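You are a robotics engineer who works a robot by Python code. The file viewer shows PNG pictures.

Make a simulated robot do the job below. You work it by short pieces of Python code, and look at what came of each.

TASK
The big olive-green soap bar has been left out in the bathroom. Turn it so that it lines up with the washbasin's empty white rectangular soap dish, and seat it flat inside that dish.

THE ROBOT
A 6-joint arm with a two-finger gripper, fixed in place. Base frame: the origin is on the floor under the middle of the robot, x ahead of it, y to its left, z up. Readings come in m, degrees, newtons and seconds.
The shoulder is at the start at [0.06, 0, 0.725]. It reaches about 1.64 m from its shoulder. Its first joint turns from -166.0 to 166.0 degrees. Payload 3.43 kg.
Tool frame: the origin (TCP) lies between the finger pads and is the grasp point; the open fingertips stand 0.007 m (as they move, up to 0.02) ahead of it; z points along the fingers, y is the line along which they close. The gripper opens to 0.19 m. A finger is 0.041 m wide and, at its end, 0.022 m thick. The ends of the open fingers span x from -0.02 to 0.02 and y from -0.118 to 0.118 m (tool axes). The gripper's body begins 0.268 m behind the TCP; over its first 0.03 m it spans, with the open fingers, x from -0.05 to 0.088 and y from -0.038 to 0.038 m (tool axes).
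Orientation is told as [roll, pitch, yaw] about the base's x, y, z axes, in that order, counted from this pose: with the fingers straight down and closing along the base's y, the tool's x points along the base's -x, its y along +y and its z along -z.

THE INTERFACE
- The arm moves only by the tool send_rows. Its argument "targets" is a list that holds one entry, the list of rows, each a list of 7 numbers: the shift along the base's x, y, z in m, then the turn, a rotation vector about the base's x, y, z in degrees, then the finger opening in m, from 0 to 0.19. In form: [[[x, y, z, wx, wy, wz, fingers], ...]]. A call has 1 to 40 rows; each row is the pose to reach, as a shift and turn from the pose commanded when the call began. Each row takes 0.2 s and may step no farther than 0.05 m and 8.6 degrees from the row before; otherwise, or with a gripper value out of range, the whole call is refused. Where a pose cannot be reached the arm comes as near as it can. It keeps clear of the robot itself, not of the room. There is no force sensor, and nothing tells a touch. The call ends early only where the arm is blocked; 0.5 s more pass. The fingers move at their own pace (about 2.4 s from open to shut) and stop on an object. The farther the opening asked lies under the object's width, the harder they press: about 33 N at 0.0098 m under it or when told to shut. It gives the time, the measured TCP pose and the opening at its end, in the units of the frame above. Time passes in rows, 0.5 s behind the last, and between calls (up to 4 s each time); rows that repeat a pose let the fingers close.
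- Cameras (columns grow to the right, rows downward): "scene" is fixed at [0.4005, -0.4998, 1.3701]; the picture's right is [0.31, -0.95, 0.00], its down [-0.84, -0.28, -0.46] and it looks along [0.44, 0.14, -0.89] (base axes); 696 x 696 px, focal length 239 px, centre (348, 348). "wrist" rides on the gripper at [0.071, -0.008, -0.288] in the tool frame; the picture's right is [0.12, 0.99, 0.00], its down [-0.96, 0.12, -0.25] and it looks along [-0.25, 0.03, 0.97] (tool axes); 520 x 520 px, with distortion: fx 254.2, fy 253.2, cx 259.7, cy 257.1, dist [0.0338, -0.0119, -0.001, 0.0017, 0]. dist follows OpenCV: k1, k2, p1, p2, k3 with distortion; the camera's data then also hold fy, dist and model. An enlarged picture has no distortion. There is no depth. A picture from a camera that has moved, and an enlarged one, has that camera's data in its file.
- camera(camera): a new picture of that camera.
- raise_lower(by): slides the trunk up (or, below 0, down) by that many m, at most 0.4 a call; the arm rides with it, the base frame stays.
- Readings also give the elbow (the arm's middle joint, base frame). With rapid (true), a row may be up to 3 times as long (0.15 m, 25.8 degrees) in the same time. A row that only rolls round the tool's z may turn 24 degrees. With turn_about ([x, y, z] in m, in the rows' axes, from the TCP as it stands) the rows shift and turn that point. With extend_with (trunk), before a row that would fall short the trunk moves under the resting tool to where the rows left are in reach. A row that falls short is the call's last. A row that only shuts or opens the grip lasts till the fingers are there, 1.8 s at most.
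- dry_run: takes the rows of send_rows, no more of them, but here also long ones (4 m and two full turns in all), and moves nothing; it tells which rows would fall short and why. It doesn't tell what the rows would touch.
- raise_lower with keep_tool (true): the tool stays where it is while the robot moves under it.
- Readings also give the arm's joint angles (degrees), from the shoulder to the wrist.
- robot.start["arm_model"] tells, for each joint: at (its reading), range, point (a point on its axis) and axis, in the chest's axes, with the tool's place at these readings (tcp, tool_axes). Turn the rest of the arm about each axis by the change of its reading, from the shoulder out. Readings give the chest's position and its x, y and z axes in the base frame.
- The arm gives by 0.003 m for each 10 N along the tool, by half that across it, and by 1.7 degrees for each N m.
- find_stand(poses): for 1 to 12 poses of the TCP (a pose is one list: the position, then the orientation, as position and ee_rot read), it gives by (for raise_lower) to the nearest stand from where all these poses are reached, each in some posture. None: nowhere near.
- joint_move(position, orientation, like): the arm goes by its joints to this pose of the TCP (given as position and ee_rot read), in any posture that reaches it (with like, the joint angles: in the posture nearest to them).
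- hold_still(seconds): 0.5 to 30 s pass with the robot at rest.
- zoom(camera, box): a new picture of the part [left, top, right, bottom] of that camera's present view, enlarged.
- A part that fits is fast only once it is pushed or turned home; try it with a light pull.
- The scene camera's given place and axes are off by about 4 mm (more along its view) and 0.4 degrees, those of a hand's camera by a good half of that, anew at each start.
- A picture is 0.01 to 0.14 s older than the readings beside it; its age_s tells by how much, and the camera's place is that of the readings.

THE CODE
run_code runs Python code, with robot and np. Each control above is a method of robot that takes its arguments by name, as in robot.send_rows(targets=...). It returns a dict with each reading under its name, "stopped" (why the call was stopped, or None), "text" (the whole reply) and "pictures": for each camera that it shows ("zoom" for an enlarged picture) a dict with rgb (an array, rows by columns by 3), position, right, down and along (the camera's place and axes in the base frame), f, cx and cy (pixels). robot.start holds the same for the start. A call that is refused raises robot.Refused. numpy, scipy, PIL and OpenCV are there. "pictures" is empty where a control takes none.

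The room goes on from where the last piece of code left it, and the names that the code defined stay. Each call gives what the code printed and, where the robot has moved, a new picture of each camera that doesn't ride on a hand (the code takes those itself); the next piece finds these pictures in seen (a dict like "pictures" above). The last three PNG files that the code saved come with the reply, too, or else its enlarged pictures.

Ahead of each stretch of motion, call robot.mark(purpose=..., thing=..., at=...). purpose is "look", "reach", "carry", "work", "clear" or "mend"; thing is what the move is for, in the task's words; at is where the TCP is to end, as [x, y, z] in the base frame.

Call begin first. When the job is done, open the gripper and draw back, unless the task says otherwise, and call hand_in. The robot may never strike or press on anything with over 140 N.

Request:
begin()

```text
The code runs in /workdir/runs/start0.
time_s: 0.0
position: [0.9549, -0.1052, 0.979]
ee_rot: [0.0, 0.1, 0.0]
opening: 0.1901
joint angles: [6.7, 29.6, 0.0, 57.0, 0.0, 93.3, -6.7]
elbow: [0.4498, -0.0457, 1.3152]
trunk travel left (down, up): [-0.1, 0.14]
chest position: [-0.0006, 0.0004, 0.7252]
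chest axes: [[1.0, 0.0, -0.0001], [0.0, 1.0, 0.0], [0.0001, 0.0, 1.0]]
at 0 s; pictures: scene
```

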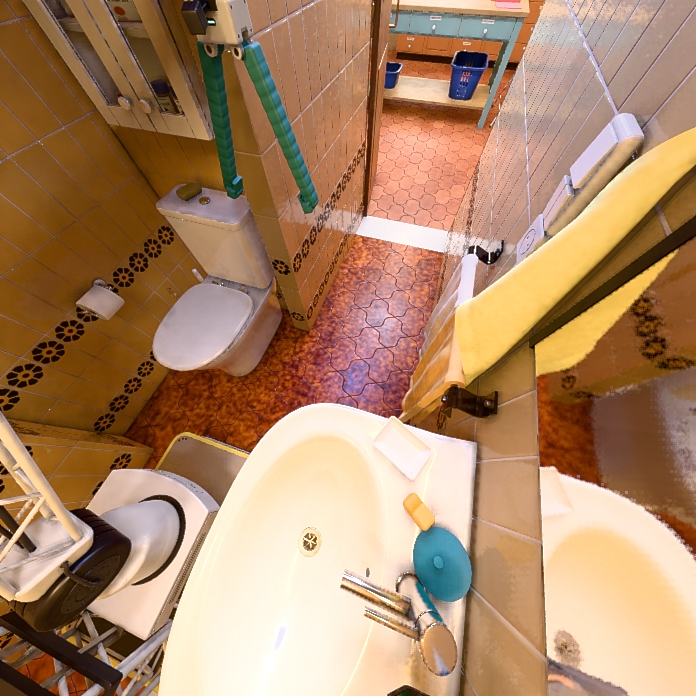

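```python
import json
from PIL import Image
print({k:v for k,v in robot.start.items() if k not in('pictures',)})
s=robot.start['pictures']['scene']
print({k:v for k,v in s.items() if k!='rgb'})
w=robot.camera(camera='wrist')
print(w['text'])
Image.fromarray(w['pictures']['wrist']['rgb']).resize((1040,1040),Image.LANCZOS).save('w0.png')
z1=robot.zoom(camera='scene',box=[150,150,270,270]); Image.fromarray(z1['pictures']['zoom']['rgb']).save('z1.png')
z2=robot.zoom(camera='scene',box=[350,400,490,540]); Image.fromarray(z2['pictures']['zoom']['rgb']).save('z2.png')
print(z1['text']); print({k:v for k,v in z1['pictures']['zoom'].items() if k!='rgb'})
print({k:v for k,v in w['pictures']['wrist'].items() if k!='rgb'})
```

```text
{'stopped': None, 'text': 'time_s: 0.0\nposition: [0.9549, -0.1052, 0.979]\nee_rot: [0.0, 0.1, 0.0]\nopening: 0.1901\njoint angles: [6.7, 29.6, 0.0, 57.0, 0.0, 93.3, -6.7]\nelbow: [0.4498, -0.0457, 1.3152]\ntrunk travel left (down, up): [-0.1, 0.14]\nchest position: [-0.0006, 0.0004, 0.7252]\nchest axes: [[1.0, 0.0, -0.0001], [0.0, 1.0, 0.0], [0.0001, 0.0, 1.0]]', 'time_s': 0.0, 'position': [0.9549, -0.1052, 0.979], 'ee_rot': [0.0, 0.1, 0.0], 'opening': 0.1901, 'joint angles': [6.7, 29.6, 0.0, 57.0, 0.0, 93.3, -6.7], 'elbow': [0.4498, -0.0457, 1.3152], 'trunk travel left (down, up)': [-0.1, 0.14], 'chest position': [-0.0006, 0.0004, 0.7252], 'chest axes': [[1.0, 0.0, -0.0001], [0.0, 1.0, 0.0], [0.0001, 0.0, 1.0]], 'arm_model': {'at': [6.74, 29.63, 0.0, 57.04, 0.0, 93.32, -6.73], 'range': [[-164.0, 164.0], [-84.0, 118.0], [0.0, 0.0], [2.0, 147.0], [-164.0, 164.0], [-115.0, 115.0], [-172.0, 172.0]], 'point': [[0.0599, 0.0, -0.2143], [0.0599, 0.0, 0.0001], [0.1641, -0.0123, 0.1846], [0.4484, -0.0459, 0.5917], [0.6082, -0.0648, 0.6487], [0.9536, -0.1056,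 0.6689], [0.9537, -0.1056, 0.5989]], 'axis': [[0.0001, 0.0, -1.0], [0.1173, 0.9931, 0.0], [0.0, 0.0, 0.0], [0.1173, 0.9931, 0.0], [0.9914, -0.1171, 0.0581], [0.1173, 0.9931, -0.0001], [0.0002, -0.0001, -1.0]], 'slides': [False, False, False, False, False, False, False], 'tcp': [0.9537, -0.1056, 0.2539], 'tool_axes': [[-1.0, 0.0001, -0.0002], [0.0001, 1.0, -0.0001], [0.0002, -0.0001, -1.0]]}}
{'position': array([ 0.4005, -0.4998,  1.3701]), 'right': array([ 0.3113, -0.9503,  0.    ]), 'down': array([-0.8446, -0.2766, -0.4585]), 'along': array([ 0.4357,  0.1427, -0.8887]), 'f': 238.6, 'cx': 348.0, 'cy': 348.0, 'age_s': 0.024}
taken
5.80 times; it has an f, cx and cy of its own
{'position': array([ 0.4005, -0.4998,  1.3701]), 'right': array([ 0.3113, -0.9503,  0.    ]), 'down': array([-0.8446, -0.2766, -0.4585]), 'along': array([ 0.4357,  0.1427, -0.8887]), 'f': 1383.7, 'cx': 1148.4, 'cy': 1148.4, 'age_s': 0.024}
{'position': array([ 0.8827, -0.1124,  1.2663]), 'right': array([-1.172e-01,  9.931e-01,  8.000e-04]), 'down': array([0.9624, 0.1133, 0.2468]), 'along': array([ 0.2451,  0.0298, -0.969 ]), 'f': 254.2, 'cx': 259.7, 'cy': 257.1, 'fy': 253.2, 'dist': array([ 0.0338, -0.0119, -0.001 ,  0.0017,  0.    ]), 'model': 'radial', 'age_s': 0.022}
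at 0 s; pictures: w0.png, z1.png, z2.png
```

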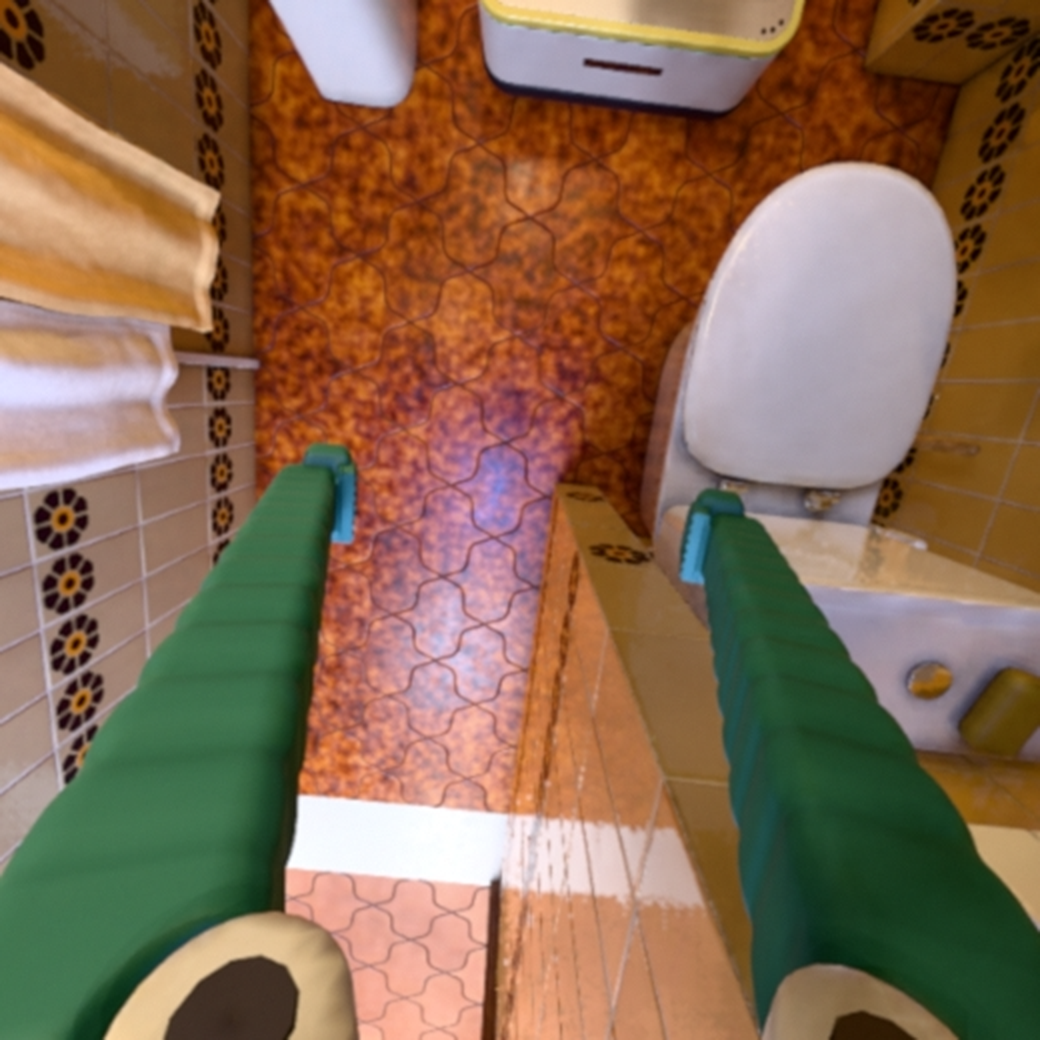

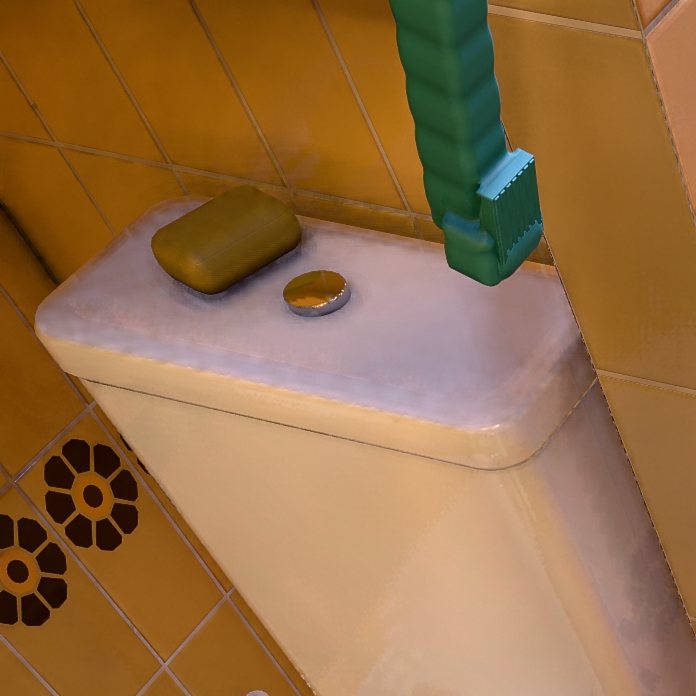

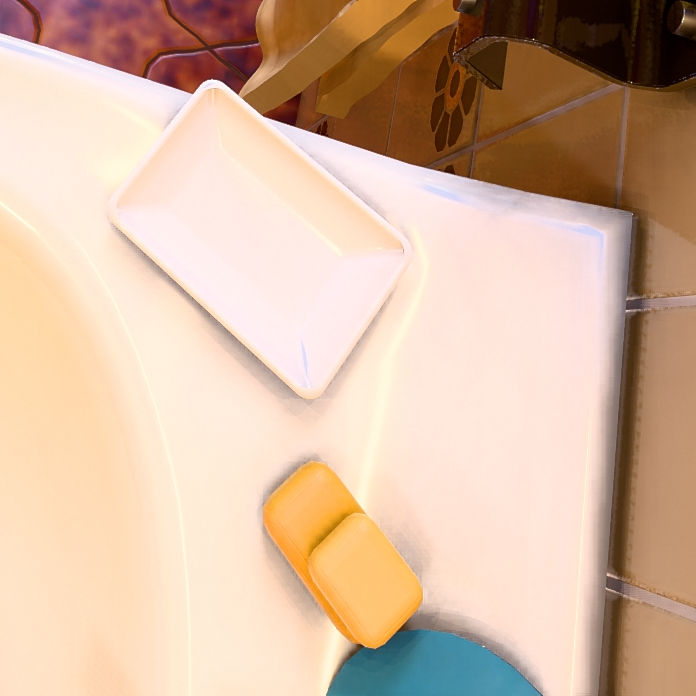

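```python
import cv2
np.set_printoptions(precision=4,suppress=True)
def ray(c,u,v):
    fy=c.get('fy',c['f'])
    if c.get('dist') is not None and np.any(c['dist']):
        K=np.array([[c['f'],0,c['cx']],[0,fy,c['cy']],[0,0,1]])
        x,y=cv2.undistortPoints(np.array([[[u,v]]],float),K,np.array(c['dist'],float))[0,0]
    else:
        x,y=(u-c['cx'])/c['f'],(v-c['cy'])/fy
    d=x*np.array(c['right'])+y*np.array(c['down'])+np.array(c['along'])
    return np.array(c['position']),d/np.linalg.norm(d)
def tri(*rs):
    A=np.zeros((3,3));b=np.zeros(3)
    for o,d in rs:
        M=np.eye(3)-np.outer(d,d);A+=M;b+=M@o
    p=np.linalg.solve(A,b)
    return p,[round(float(np.linalg.norm(np.cross(p-o,d))),4) for o,d in rs]
def onpl(c,u,v,val,ax=2):
    o,d=ray(c,u,v);return o+d*(val-o[ax])/d[ax]
def proj(c,P):
    P=np.atleast_2d(P)-np.array(c['position'])
    X=np.stack([P@c['right'],P@c['down'],P@c['along']],1)
    K=np.array([[c['f'],0,c['cx']],[0,c.get('fy',c['f']),c['cy']],[0,0,1]])
    d=np.array(c.get('dist',np.zeros(5)),float) if c.get('dist') is not None else np.zeros(5)
    return cv2.projectPoints(X,np.zeros(3),np.zeros(3),K,d)[0][:,0]
W0=w['pictures']['wrist'];Z1=z1['pictures']['zoom'];Z2=z2['pictures']['zoom'];S0=s
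print('button',tri(ray(W0,929/2,680/2),ray(Z1,316,289)))
print('soap',tri(ray(W0,1003/2,708/2),ray(Z1,227,232)))
zz=robot.zoom(camera='wrist',box=[410,280,520,390]);WZ0=zz['pictures']['zoom'];Image.fromarray(WZ0['rgb']).save('a.png')
print({k:v for k,v in WZ0.items() if k!='rgb'},WZ0['rgb'].shape)
zz=robot.zoom(camera='scene',box=[0,0,348,348]);Z3=zz['pictures']['zoom'];Image.fromarray(Z3['rgb']).save('b.png')
zz=robot.zoom(camera='scene',box=[300,300,696,696]);Z4=zz['pictures']['zoom'];Image.fromarray(Z4['rgb']).save('c.png')
```

```text
button (array([1.1216, 0.3268, 0.8067]), [0.0001, 0.0001])
soap (array([1.132 , 0.3883, 0.8265]), [0.0016, 0.0016])
{'position': array([ 0.8827, -0.1124,  1.2663]), 'right': array([-0.1172,  0.9931,  0.0008]), 'down': array([0.9624, 0.1133, 0.2468]), 'along': array([ 0.2451,  0.0298, -0.969 ]), 'f': 1216.2, 'cx': -699.5, 'cy': -108.4, 'age_s': 0.022} (520, 520, 3)
at 0 s; pictures: a.png, b.png, c.png
```

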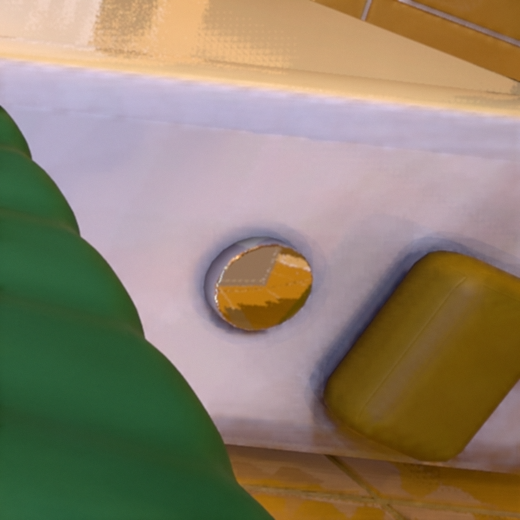

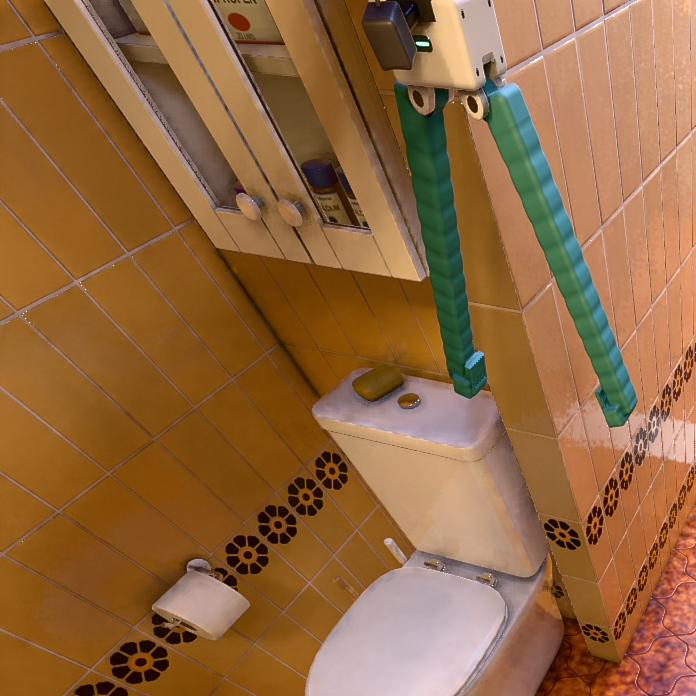

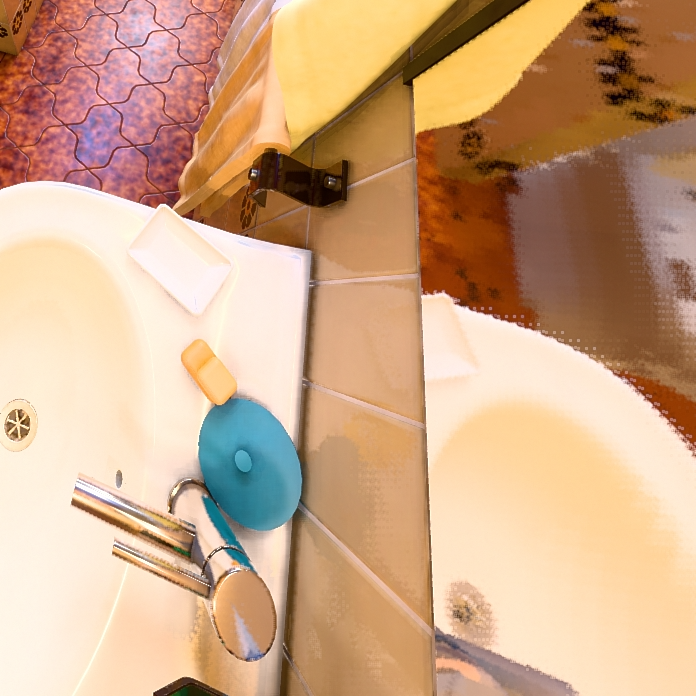

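```python
def rect(c,ax,val,r0,r1,res=0.002):
    # ortho view on plane; returns image; rows along r0 (descending), cols along r1 (descending)
    axs=[i for i in range(3) if i!=ax]
    if ax==2: ra,ca=0,1
    elif ax==0: ra,ca=2,1
    else: ra,ca=2,0
    a=np.arange(r0[1],r0[0],-res);b=np.arange(r1[1],r1[0],-res)
    A,B=np.meshgrid(a,b,indexing='ij');P=np.zeros(A.shape+(3,));P[...,ax]=val;P[...,ra]=A;P[...,ca]=B
    uv=proj(c,P.reshape(-1,3)).reshape(A.shape+(2,)).astype(np.float32)
    return cv2.remap(c['rgb'],uv[...,0],uv[...,1],cv2.INTER_CUBIC)
print('floor: partition corner', onpl(Z3,618,660,0), onpl(Z3,588,655,0), onpl(W0,556/2,485/2,0),onpl(W0,603/2,487/2,0))
print('right wall',onpl(W0,250/2,100/2,0),onpl(W0,255/2,470/2,0))
print('left wall',onpl(W0,960/2,85/2,0),onpl(W0,872/2,525/2,0),onpl(W0,868/2,70/2,0), onpl(S0,168,372,0),onpl(S0,125,434,0))
print('threshold',onpl(W0,300/2,795/2,0),onpl(W0,500/2,815/2,0))
for uv in [(36,320),(160,200),(555,268),(500,430)]: print('cistern',onpl(Z1,*uv,0.80))
for uv in [(230,445),(520,473),(0,70),(520,118)]: print('cistern w',onpl(WZ0,*uv,0.80))
for z in (0.8,0.85,0.9):
    print(z,'dish',[onpl(Z2,*uv,z) for uv in [(212,78),(107,215),(315,402),(414,250)]], 'corner',onpl(Z2,633,212,z))
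for uv in [(218,248),(428,279),(290,212),(250,206)]:
    print(uv,[onpl(Z3,*uv,x,0) for x in (1.0,1.05,1.1)])
Image.fromarray(rect(S0,2,0,(-0.2,1.8),(-0.9,0.9),0.0025)).save('a.png')
Image.fromarray(rect(W0,2,0,(-0.2,1.8),(-0.9,0.9),0.0025)).save('b.png')
```

```text
floor: partition corner [1.12   0.0117 0.    ] [1.1068 0.1157 0.    ] [1.1161 0.0096 0.    ] [1.1074 0.1283 0.    ]
right wall [ 0.379  -0.7395 -0.    ] [ 1.1671 -0.7431  0.    ]
left wall [0.1852 0.7212 0.    ] [1.127  0.8207 0.    ] [ 0.1806  0.5258 -0.    ] [0.5704 0.7193 0.    ] [0.1929 0.7107 0.    ]
threshold [ 2.1333 -0.6177  0.    ] [ 2.138  -0.0226  0.    ]
cistern [1.042  0.4955 0.8   ]
cistern [1.1867 0.5037 0.8   ]
cistern [1.2023 0.1937 0.8   ]
cistern [1.0387 0.1412 0.8   ]
cistern w [1.2059 0.3453 0.8   ]
cistern w [1.205  0.4798 0.8   ]
cistern w [1.0422 0.1965 0.8   ]
cistern w [1.0378 0.4168 0.8   ]
0.8 dish [array([ 0.5428, -0.5633,  0.8   ]), array([ 0.4692, -0.5325,  0.8   ]), array([ 0.4257, -0.6352,  0.8   ]), array([ 0.4976, -0.6655,  0.8   ])] corner [ 0.544  -0.7565  0.8   ]
0.85 dish [array([ 0.5303, -0.5578,  0.85  ]), array([ 0.4632, -0.5296,  0.85  ]), array([ 0.4235, -0.6233,  0.85  ]), array([ 0.4891, -0.651 ,  0.85  ])] corner [ 0.5314 -0.734   0.85  ]
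0.9 dish [array([ 0.5179, -0.5522,  0.9   ]), array([ 0.4572, -0.5267,  0.9   ]), array([ 0.4213, -0.6114,  0.9   ]), array([ 0.4806, -0.6365,  0.9   ])] corner [ 0.5188 -0.7115  0.9   ]
(218, 248) [array([1.    , 0.3858, 1.0704]), array([1.05  , 0.4596, 1.0455]), array([1.1   , 0.5335, 1.0205])]
(428, 279) [array([1.    , 0.0512, 1.0772]), array([1.05  , 0.0972, 1.0528]), array([1.1   , 0.1431, 1.0283])]
(290, 212) [array([1.    , 0.2189, 1.1229]), array([1.05  , 0.2788, 1.1023]), array([1.1   , 0.3388, 1.0817])]
(250, 206) [array([1.    , 0.2791, 1.1225]), array([1.05  , 0.3441, 1.1019]), array([1.1   , 0.4091, 1.0812])]
at 0 s; pictures: a.png, b.png
```

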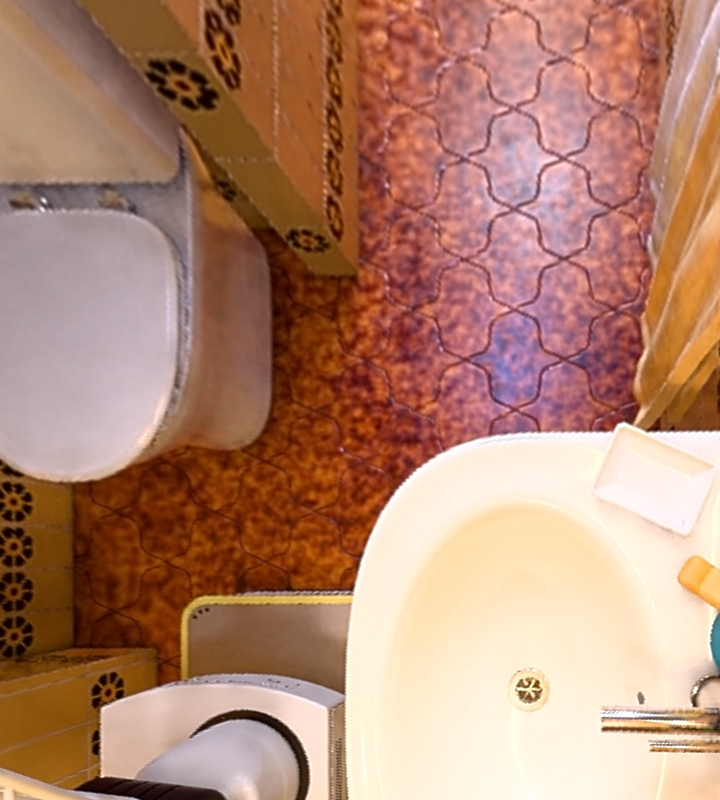

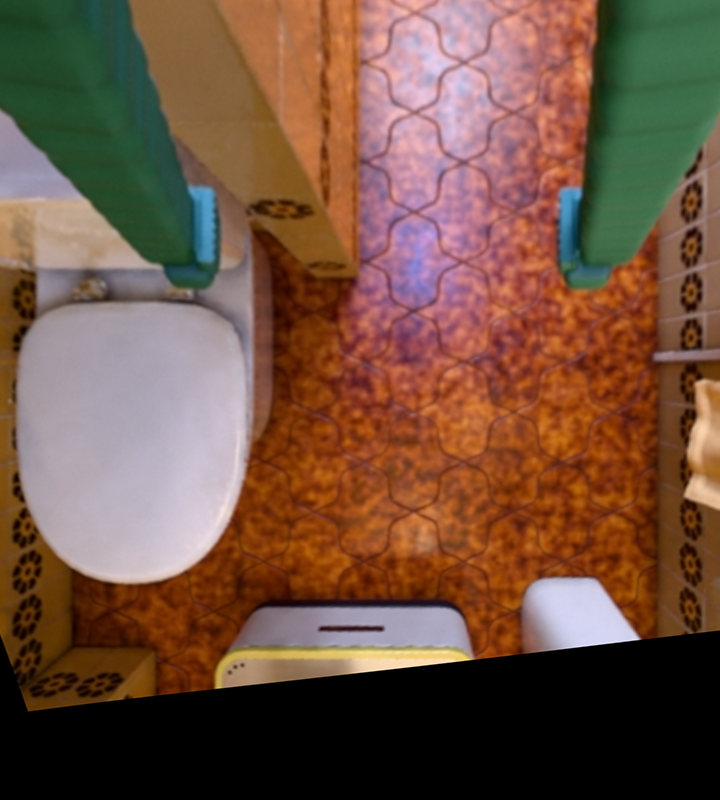

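```python
zz=robot.zoom(camera='wrist',box=[420,360,520,460]);WZ1=zz['pictures']['zoom'];Image.fromarray(WZ1['rgb']).save('a.png')
zz=robot.zoom(camera='scene',box=[160,160,220,220]);Z5=zz['pictures']['zoom']
zz=robot.zoom(camera='scene',box=[362,406,442,486]);Z6=zz['pictures']['zoom'];Image.fromarray(Z6['rgb']).save('c.png')
print(Z5['f'],Z6['f'],Z6['rgb'].shape)
a=rect(Z1,2,0.82,(1.02,1.24),(0.27,0.49),0.0004);b=rect(WZ0,2,0.82,(1.02,1.24),(0.27,0.49),0.0004)
Image.fromarray(np.hstack([a,b])).save('b.png')
def xz(r1,r2):
    (o1,d1),(o2,d2)=r1,r2
    t=np.linalg.solve(np.array([[d1[0],-d2[0]],[d1[2],-d2[2]]]),(o2-o1)[[0,2]])
    return o1+t[0]*d1,o2+t[1]*d2
print(xz(ray(Z3,428,279),ray(W0,1000/2,827/2)));print(xz(ray(Z3,218,248),ray(W0,1030/2,830/2)))
```

```text
2767.5 2075.6 (696, 696, 3)
(array([1.0847, 0.1291, 1.0358]), array([1.0847, 0.1722, 1.0358]))
(array([1.0967, 0.5287, 1.0221]), array([1.0967, 0.2067, 1.0221]))
at 0 s; pictures: a.png, c.png, b.png
```

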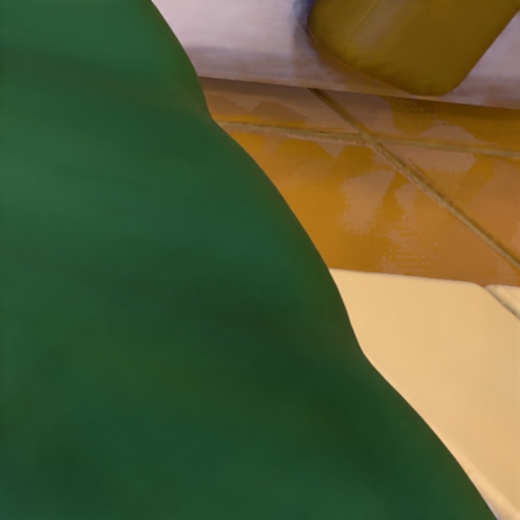

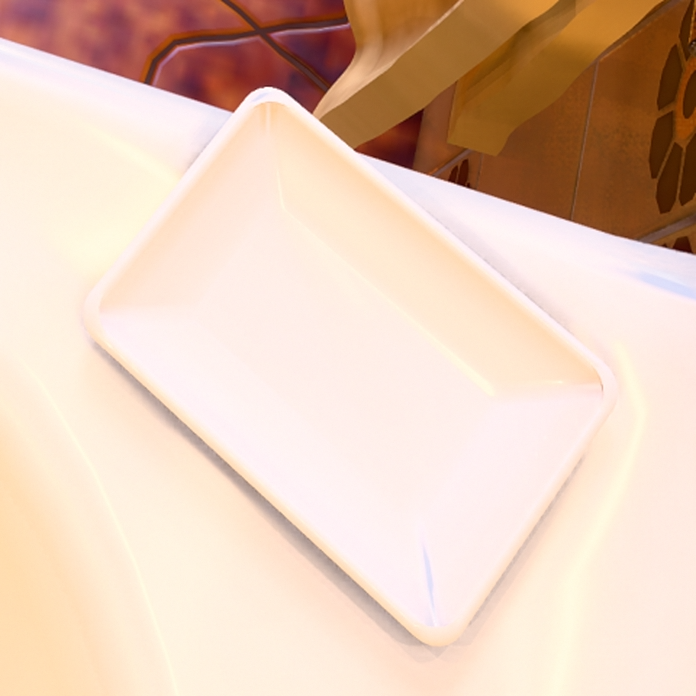

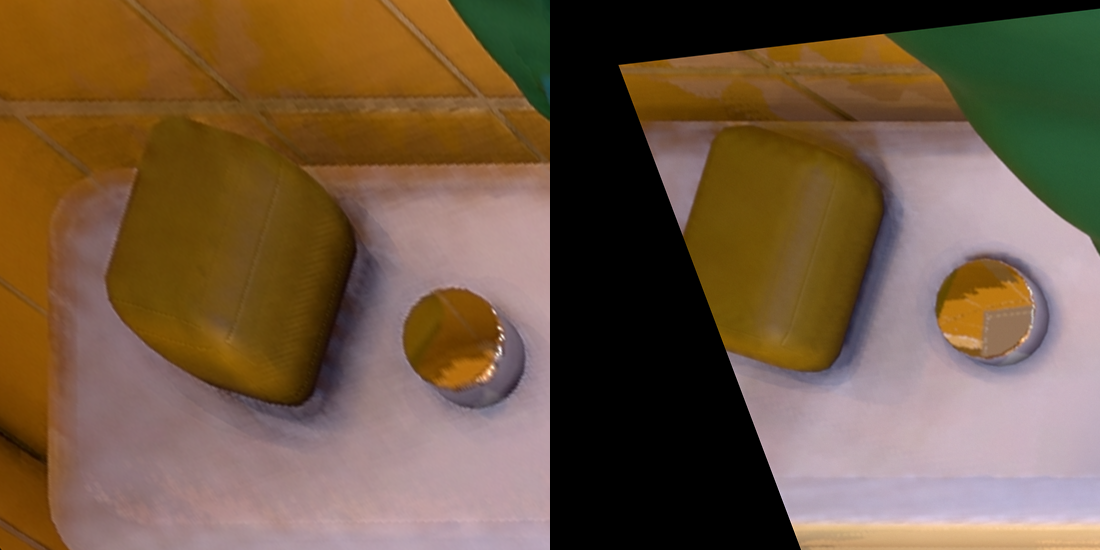

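```python
zz=robot.zoom(camera='scene',box=[280,165,340,225]);F1=zz['pictures']['zoom']
zz=robot.zoom(camera='scene',box=[205,150,265,210]);F2=zz['pictures']['zoom']
Image.fromarray(np.hstack([F2['rgb'],F1['rgb']])).save('a.png')
zz=robot.zoom(camera='wrist',box=[130,205,210,285]);F3=zz['pictures']['zoom']
zz=robot.zoom(camera='wrist',box=[320,225,400,305]);F4=zz['pictures']['zoom']
Image.fromarray(np.hstack([F3['rgb'],F4['rgb']])).save('b.png')
Image.fromarray(Z5['rgb']).save('c.png')
```

```text
at 0 s; pictures: a.png, b.png, c.png
```

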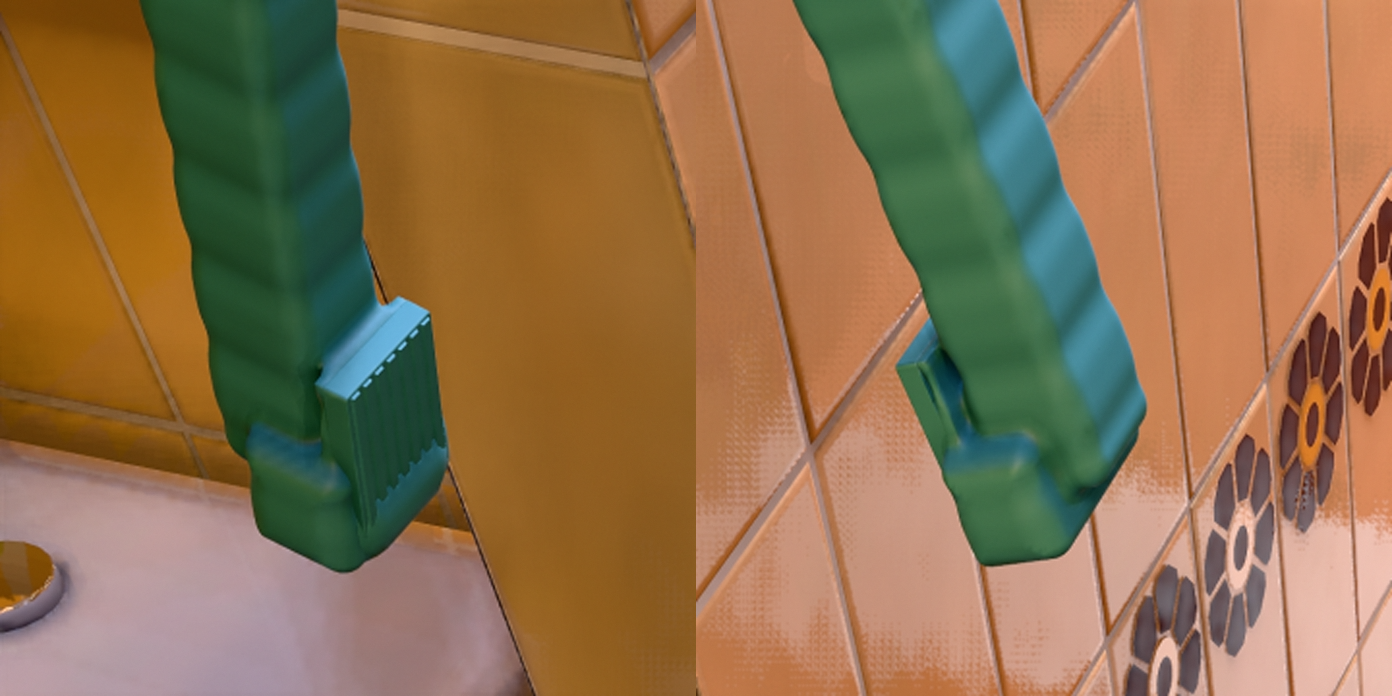

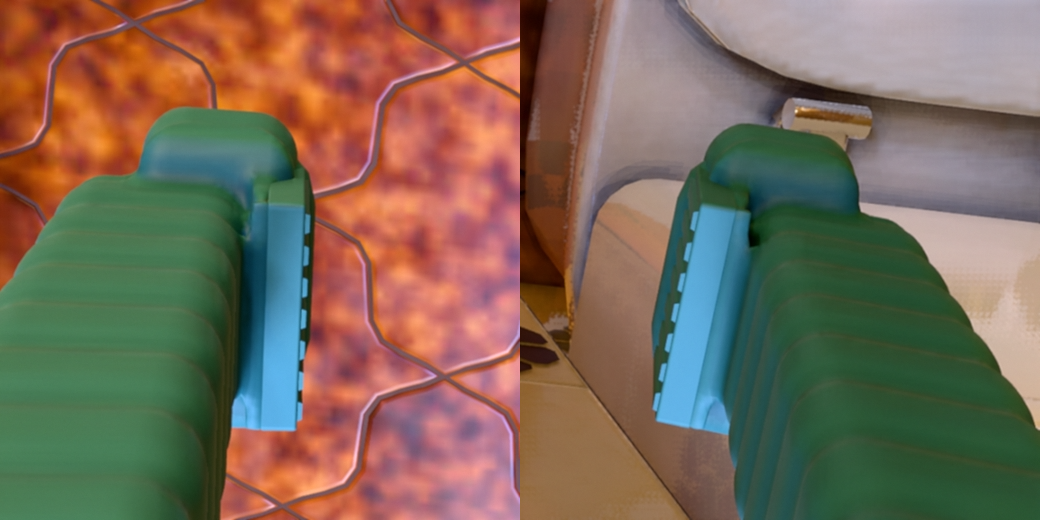

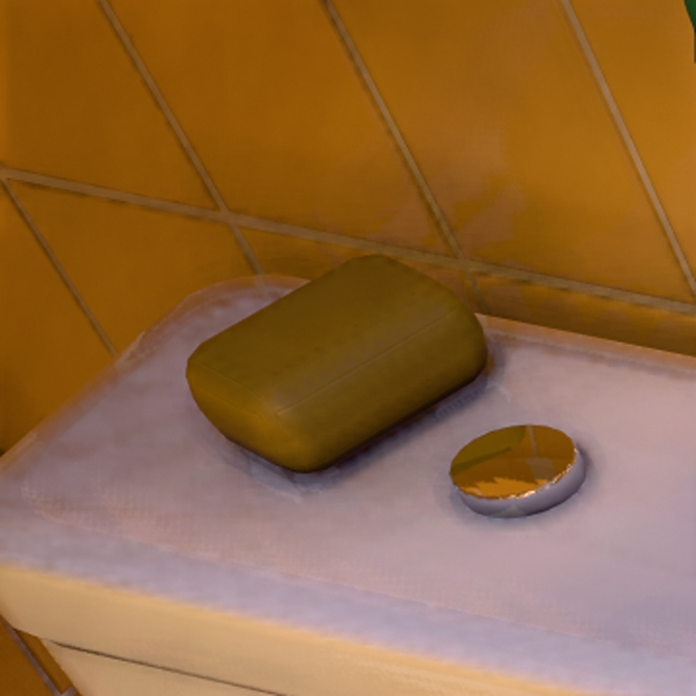

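```python
T0=np.array([0.9549,-0.1052,0.979])
for nm,a,b in [('top near',(352,400),(177,212)),('top far',(430,315),(135,418))]:
    p,e=tri(ray(F2,*a),ray(F4,*b));print(nm,p-T0,e)
for uv in [(368,528),(447,443),(345,572),(380,555),(443,490),(258,532)]:
    print(uv,onpl(F2,*uv,-0.1052+0.095,1)-T0, onpl(F2,*uv,0.9549-0.02,0)-T0)
from scipy.optimize import least_squares
from scipy.spatial import ConvexHull
def soapmask(c,seed):
    hsv=cv2.cvtColor(cv2.GaussianBlur(c['rgb'],(0,0),1.2),cv2.COLOR_RGB2HSV).astype(int)
    return hsv
h=soapmask(Z5,None)
for uv in [(330,340),(300,450),(380,265),(380,240),(300,270),(450,400),(400,440),(300,485),(470,310),(490,300)]: print(uv,h[uv[1],uv[0]],Z5['rgb'][uv[1],uv[0]])
```

```text
top near [-0.0183  0.0883  0.0361] [0.0002, 0.0002]
top far [0.0163 0.0882 0.0366] [0.0003, 0.0003]
(368, 528) [-0.0214  0.095   0.0087] [-0.02    0.0963  0.0077]
(447, 443) [0.0149 0.095  0.0084] [-0.02    0.065   0.0319]
(345, 572) [-0.0341  0.095   0.0058] [-0.02    0.1082 -0.0046]
(380, 555) [-0.0211  0.095   0.0024] [-0.02    0.096   0.0016]
(443, 490) [0.0076 0.095  0.0016] [-0.02    0.0709  0.0207]
(258, 532) [-0.0546  0.095   0.0262] [-0.02    0.1289  0.0009]
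(330, 340) [ 20 236 106] [105  72   7]
(300, 450) [ 19 243 110] [111  73   5]
(380, 265) [ 19 244  95] [95 61  3]
(380, 240) [ 15 203 112] [112  67  24]
(300, 270) [ 18 248 104] [104  63   3]
(450, 400) [162  64  60] [59 44 53]
(400, 440) [156  45  79] [81 67 78]
(300, 485) [143  32 105] [101  91 105]
(470, 310) [ 17 229  89] [89 55  9]
(490, 300) [ 15 211  99] [99 58 16]
at 0 s; pictures: none, as the robot has not moved
```

```python
o5=[(187,372),(192,354),(205,341),(250,317),(300,291),(345,265),(362,256),(380,254),(400,260),(440,283),(470,305),(483,325),(487,345),(484,368),(470,384),(420,412),(370,441),(325,467),(305,472),(285,467),(250,451),(220,432),(200,410),(190,390)]
ow=[(440,251),(425,255),(410,270),(370,320),(335,370),(326,390),(328,410),(345,428),(380,447),(420,459),(445,460),(458,452),(490,415),(519,380),(470,256),(500,268),(519,278)]
from scipy.spatial.transform import Rotation as Rot
def sdf(P,q):
    cx,cy,cz,yaw,a,b,c,r=q[:8]
    L=(P-[cx,cy,cz])@Rot.from_euler('z',yaw,degrees=True).as_matrix()
    d=np.abs(L)-(np.array([a,b,c])-r)
    return np.linalg.norm(np.maximum(d,0),axis=-1)+np.minimum(d.max(-1),0)-r
def res(q,rays):
    out=[]
    for o,d in rays:
        t0=(q[:3]-o)@d;t=t0+np.linspace(-.06,.06,241)
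        out.append(sdf(o+t[:,None]*d,q).min())
    return np.array(out)
rays=[ray(Z5,*u) for u in o5]+[ray(WZ0,*u) for u in ow]
f=least_squares(res,[1.135,.39,.815,-16,.043,.028,.016,.011],args=(rays,),x_scale=[.01,.01,.01,5,.01,.01,.01,.01])
print(f.x,np.std(f.fun))
# button top and foot
print(tri(ray(Z5,513,461),ray(WZ0,265,288)))
print(onpl(Z5,449,470,0.807),onpl(Z5,577,450,0.807))
for uv in [(210,90),(90,320),(437,645),(618,390)]: print(onpl(Z6,*uv,0.845))
Image.fromarray(rect(Z6,2,0.845,(0.39,0.57),(-0.69,-0.51),0.00025)).save('a.png')
zz=robot.zoom(camera='scene',box=[520,440,620,540]);M1=zz['pictures']['zoom'];Image.fromarray(M1['rgb']).save('b.png')
zz=robot.zoom(camera='scene',box=[380,250,560,430]);M2=zz['pictures']['zoom'];Image.fromarray(M2['rgb']).save('c.png')
```

```text
[  1.1444   0.408    0.8124 -17.7623   0.0454   0.0275   0.0157   0.0152] 0.00032601853821603
(array([1.1253, 0.3323, 0.804 ]), [0.0001, 0.0001])
[1.1104 0.3453 0.807 ] [1.1334 0.3107 0.807 ]
[ 0.5259 -0.5453  0.845 ]
[ 0.4652 -0.5313  0.845 ]
[ 0.4243 -0.6222  0.845 ]
[ 0.4888 -0.6522  0.845 ]
at 0 s; pictures: a.png, b.png, c.png
```

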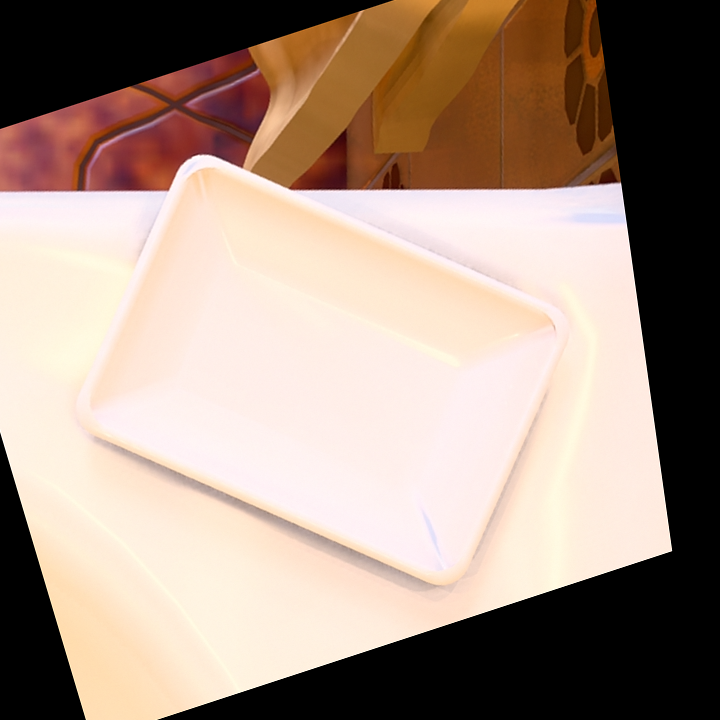

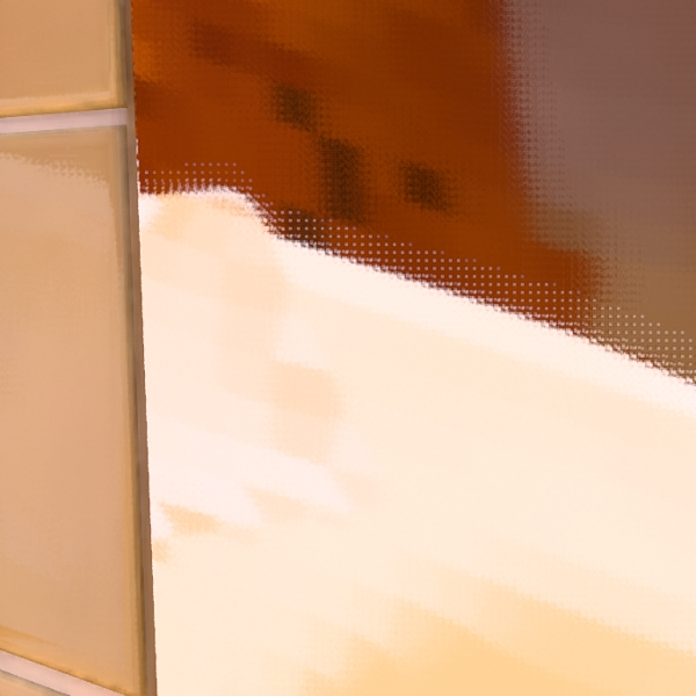

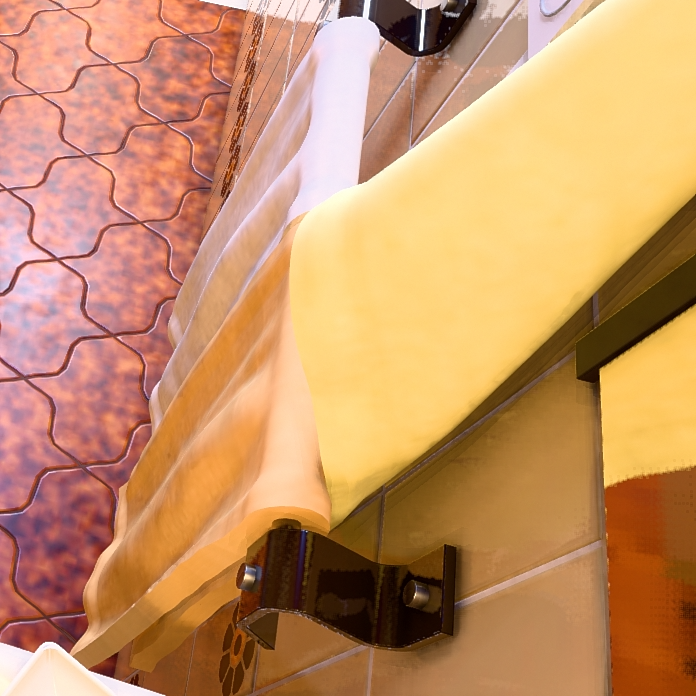

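```python
from scipy.spatial.transform import Slerp
from scipy.interpolate import CubicSpline
R0=Rot.from_matrix(np.diag([-1.,1,-1]))
def E(r,p,y): return Rot.from_euler('xyz',[r,p,y],degrees=True)
def toolax(e): return (E(*e)*R0).as_matrix()
cmd={'p':np.array([0.9549,-0.1052,0.979]),'R':E(0,0.1,0),'g':0.19}
def plan(pts,eul,g,vmax=0.04,wmax=6.5,nmin=3,gfrac=(0,0.7)):
    """smooth path from the commanded pose through pts (Bezier control points); eul = end orientation"""
    P=np.vstack([cmd['p']]+[np.array(p,float) for p in pts])
    from math import comb
    n=len(P)-1
    B=lambda t:sum(comb(n,i)*(t**i*(1-t)**(n-i))[:,None]*P[i] for i in range(n+1))
    tt=np.linspace(0,1,400);C=B(tt);S=np.r_[0,np.cumsum(np.linalg.norm(np.diff(C,axis=0),axis=1))]
    e0=cmd['R'].as_euler('xyz',degrees=True);e1=np.array(eul,float)
    for N in range(nmin,41):
        u=np.arange(0,N+1)/N
        sm=0.35*u+0.65*(3*u**2-2*u**3)
        Q=B(np.interp(sm*S[-1],S,tt)) if S[-1]>1e-6 else np.tile(P[0],(N+1,1))
        Rs=[E(*(e0+(e1-e0)*k)) for k in sm]
        if np.linalg.norm(np.diff(Q,axis=0),axis=1).max()<=vmax and max(np.degrees((Rs[i+1]*Rs[i].inv()).magnitude()) for i in range(N))<=wmax: break
    rows=[]
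    for i in range(1,N+1):
        k=np.clip((u[i]-gfrac[0])/(gfrac[1]-gfrac[0]),0,1)
        rows.append([*map(float,Q[i]-cmd['p']),*map(float,(Rs[i]*cmd['R'].inv()).as_rotvec(degrees=True)),float(cmd['g']+(g-cmd['g'])*k)])
    return rows
def go(rows,**k):
    r=robot.send_rows(targets=[rows],**k)
    l=rows[-1];cmd['p']=cmd['p']+l[:3];cmd['R']=Rot.from_rotvec(l[3:6],degrees=True)*cmd['R'];cmd['g']=l[6]
    print(r['text']);print('cmd',cmd['p'],cmd['R'].as_euler('xyz',degrees=True));return r
eg=[0,-38,-17.8];G=np.array([1.140,0.409,0.830]);pre=G-0.13*toolax(eg)[:,2];print(pre)
rows=plan([(0.93,0.2,0.99),(0.98,0.44,0.99),pre],eg,0.08,vmax=0.045)
print(len(rows));print(np.array(rows)[:,:3]+cmd['p'])
print(robot.dry_run(targets=[rows])['text'])
def rel(p,e,g): return [*map(float,np.array(p)-cmd['p']),*map(float,(E(*e)*cmd['R'].inv()).as_rotvec(degrees=True)),g]
print(robot.dry_run(targets=[[rel(pre,eg,.08),rel(G,eg,.08),rel((0.95,0.4,0.95),eg,.08),rel((0.75,-0.1,1.0),[0,-38,-70],.08),rel((0.5,-0.53,0.96),[0,-38,-113.5],.08),rel((0.476,-0.588,0.85),[0,-38,-113.5],.08)]])['text'])
```

```text
[1.0638 0.4335 0.9324]
18
[[ 0.9537 -0.0904  0.9795]
 [ 0.9523 -0.0693  0.9803]
 [ 0.9508 -0.0426  0.9811]
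 [ 0.9495 -0.0112  0.9821]
 [ 0.9487  0.0241  0.983 ]
 [ 0.9486  0.0626  0.9838]
 [ 0.9494  0.1035  0.9844]
 [ 0.9515  0.1459  0.9847]
 [ 0.9551  0.189   0.9845]
 [ 0.9602  0.232   0.9836]
 [ 0.9672  0.2738  0.9818]
 [ 0.9761  0.3136  0.979 ]
 [ 0.9873  0.3502  0.9748]
 [ 1.0009  0.3823  0.9689]
 [ 1.0169  0.4081  0.9609]
 [ 1.0347  0.4252  0.951 ]
 [ 1.0515  0.4326  0.9407]
 [ 1.0638  0.4335  0.9324]]
every row is in reach
every row is in reach
at 0 s; pictures: scene
```

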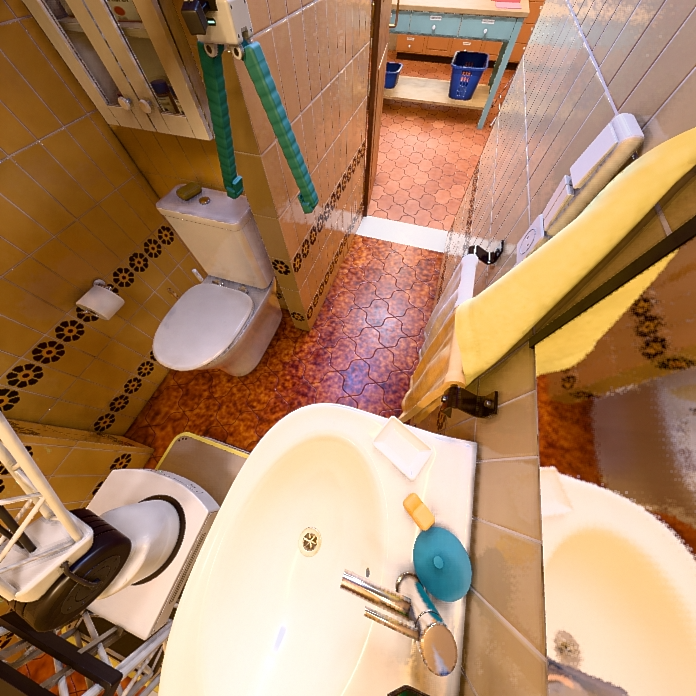

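```python
pre=G-0.11*toolax(eg)[:,2]
rows=plan([(0.93,0.2,0.99),(0.98,0.44,0.99),pre],eg,0.08,vmax=0.045)
robot.mark(purpose='reach',thing='big olive-green soap bar',at=[float(x) for x in G])
r=go(rows)
W1=robot.camera(camera='wrist')['pictures']['wrist'];Image.fromarray(W1['rgb']).resize((1040,1040),Image.LANCZOS).save('a.png')
u,v=proj(W1,f.x[:3])[0];print(u,v)
W1z=robot.zoom(camera='wrist',box=[int(u-50),int(v-45),int(u+50),int(v+55)])['pictures']['zoom'];Image.fromarray(W1z['rgb']).resize((1040,1040),Image.LANCZOS).save('b.png')
S1=robot.zoom(camera='scene',box=[40,40,280,280])['pictures']['zoom'];Image.fromarray(S1['rgb']).save('c.png')
```

```text
time_s: 4.2
position: [1.0746, 0.4294, 0.9172]
ee_rot: [-0.3, -37.9, -17.8]
opening: 0.0797
joint angles: [-33.4, 31.8, 0.0, 69.9, -34.7, 57.7, 64.8]
elbow: [0.4026, 0.2283, 1.2999]
joints allow a turn about the tool's z of: [100.0, -230.0]
trunk travel left (down, up): [-0.1, 0.14]
chest position: [-0.0006, 0.0006, 0.7252]
chest axes: [[1.0, 0.0001, -0.0001], [-0.0001, 1.0, -0.0003], [0.0001, 0.0003, 1.0]]
cmd [1.0755 0.4297 0.9167] [  0.  -38.  -17.8]
260.2054769250099 233.25028175570142
at 4 s; pictures: scene, a.png, b.png, c.png
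```

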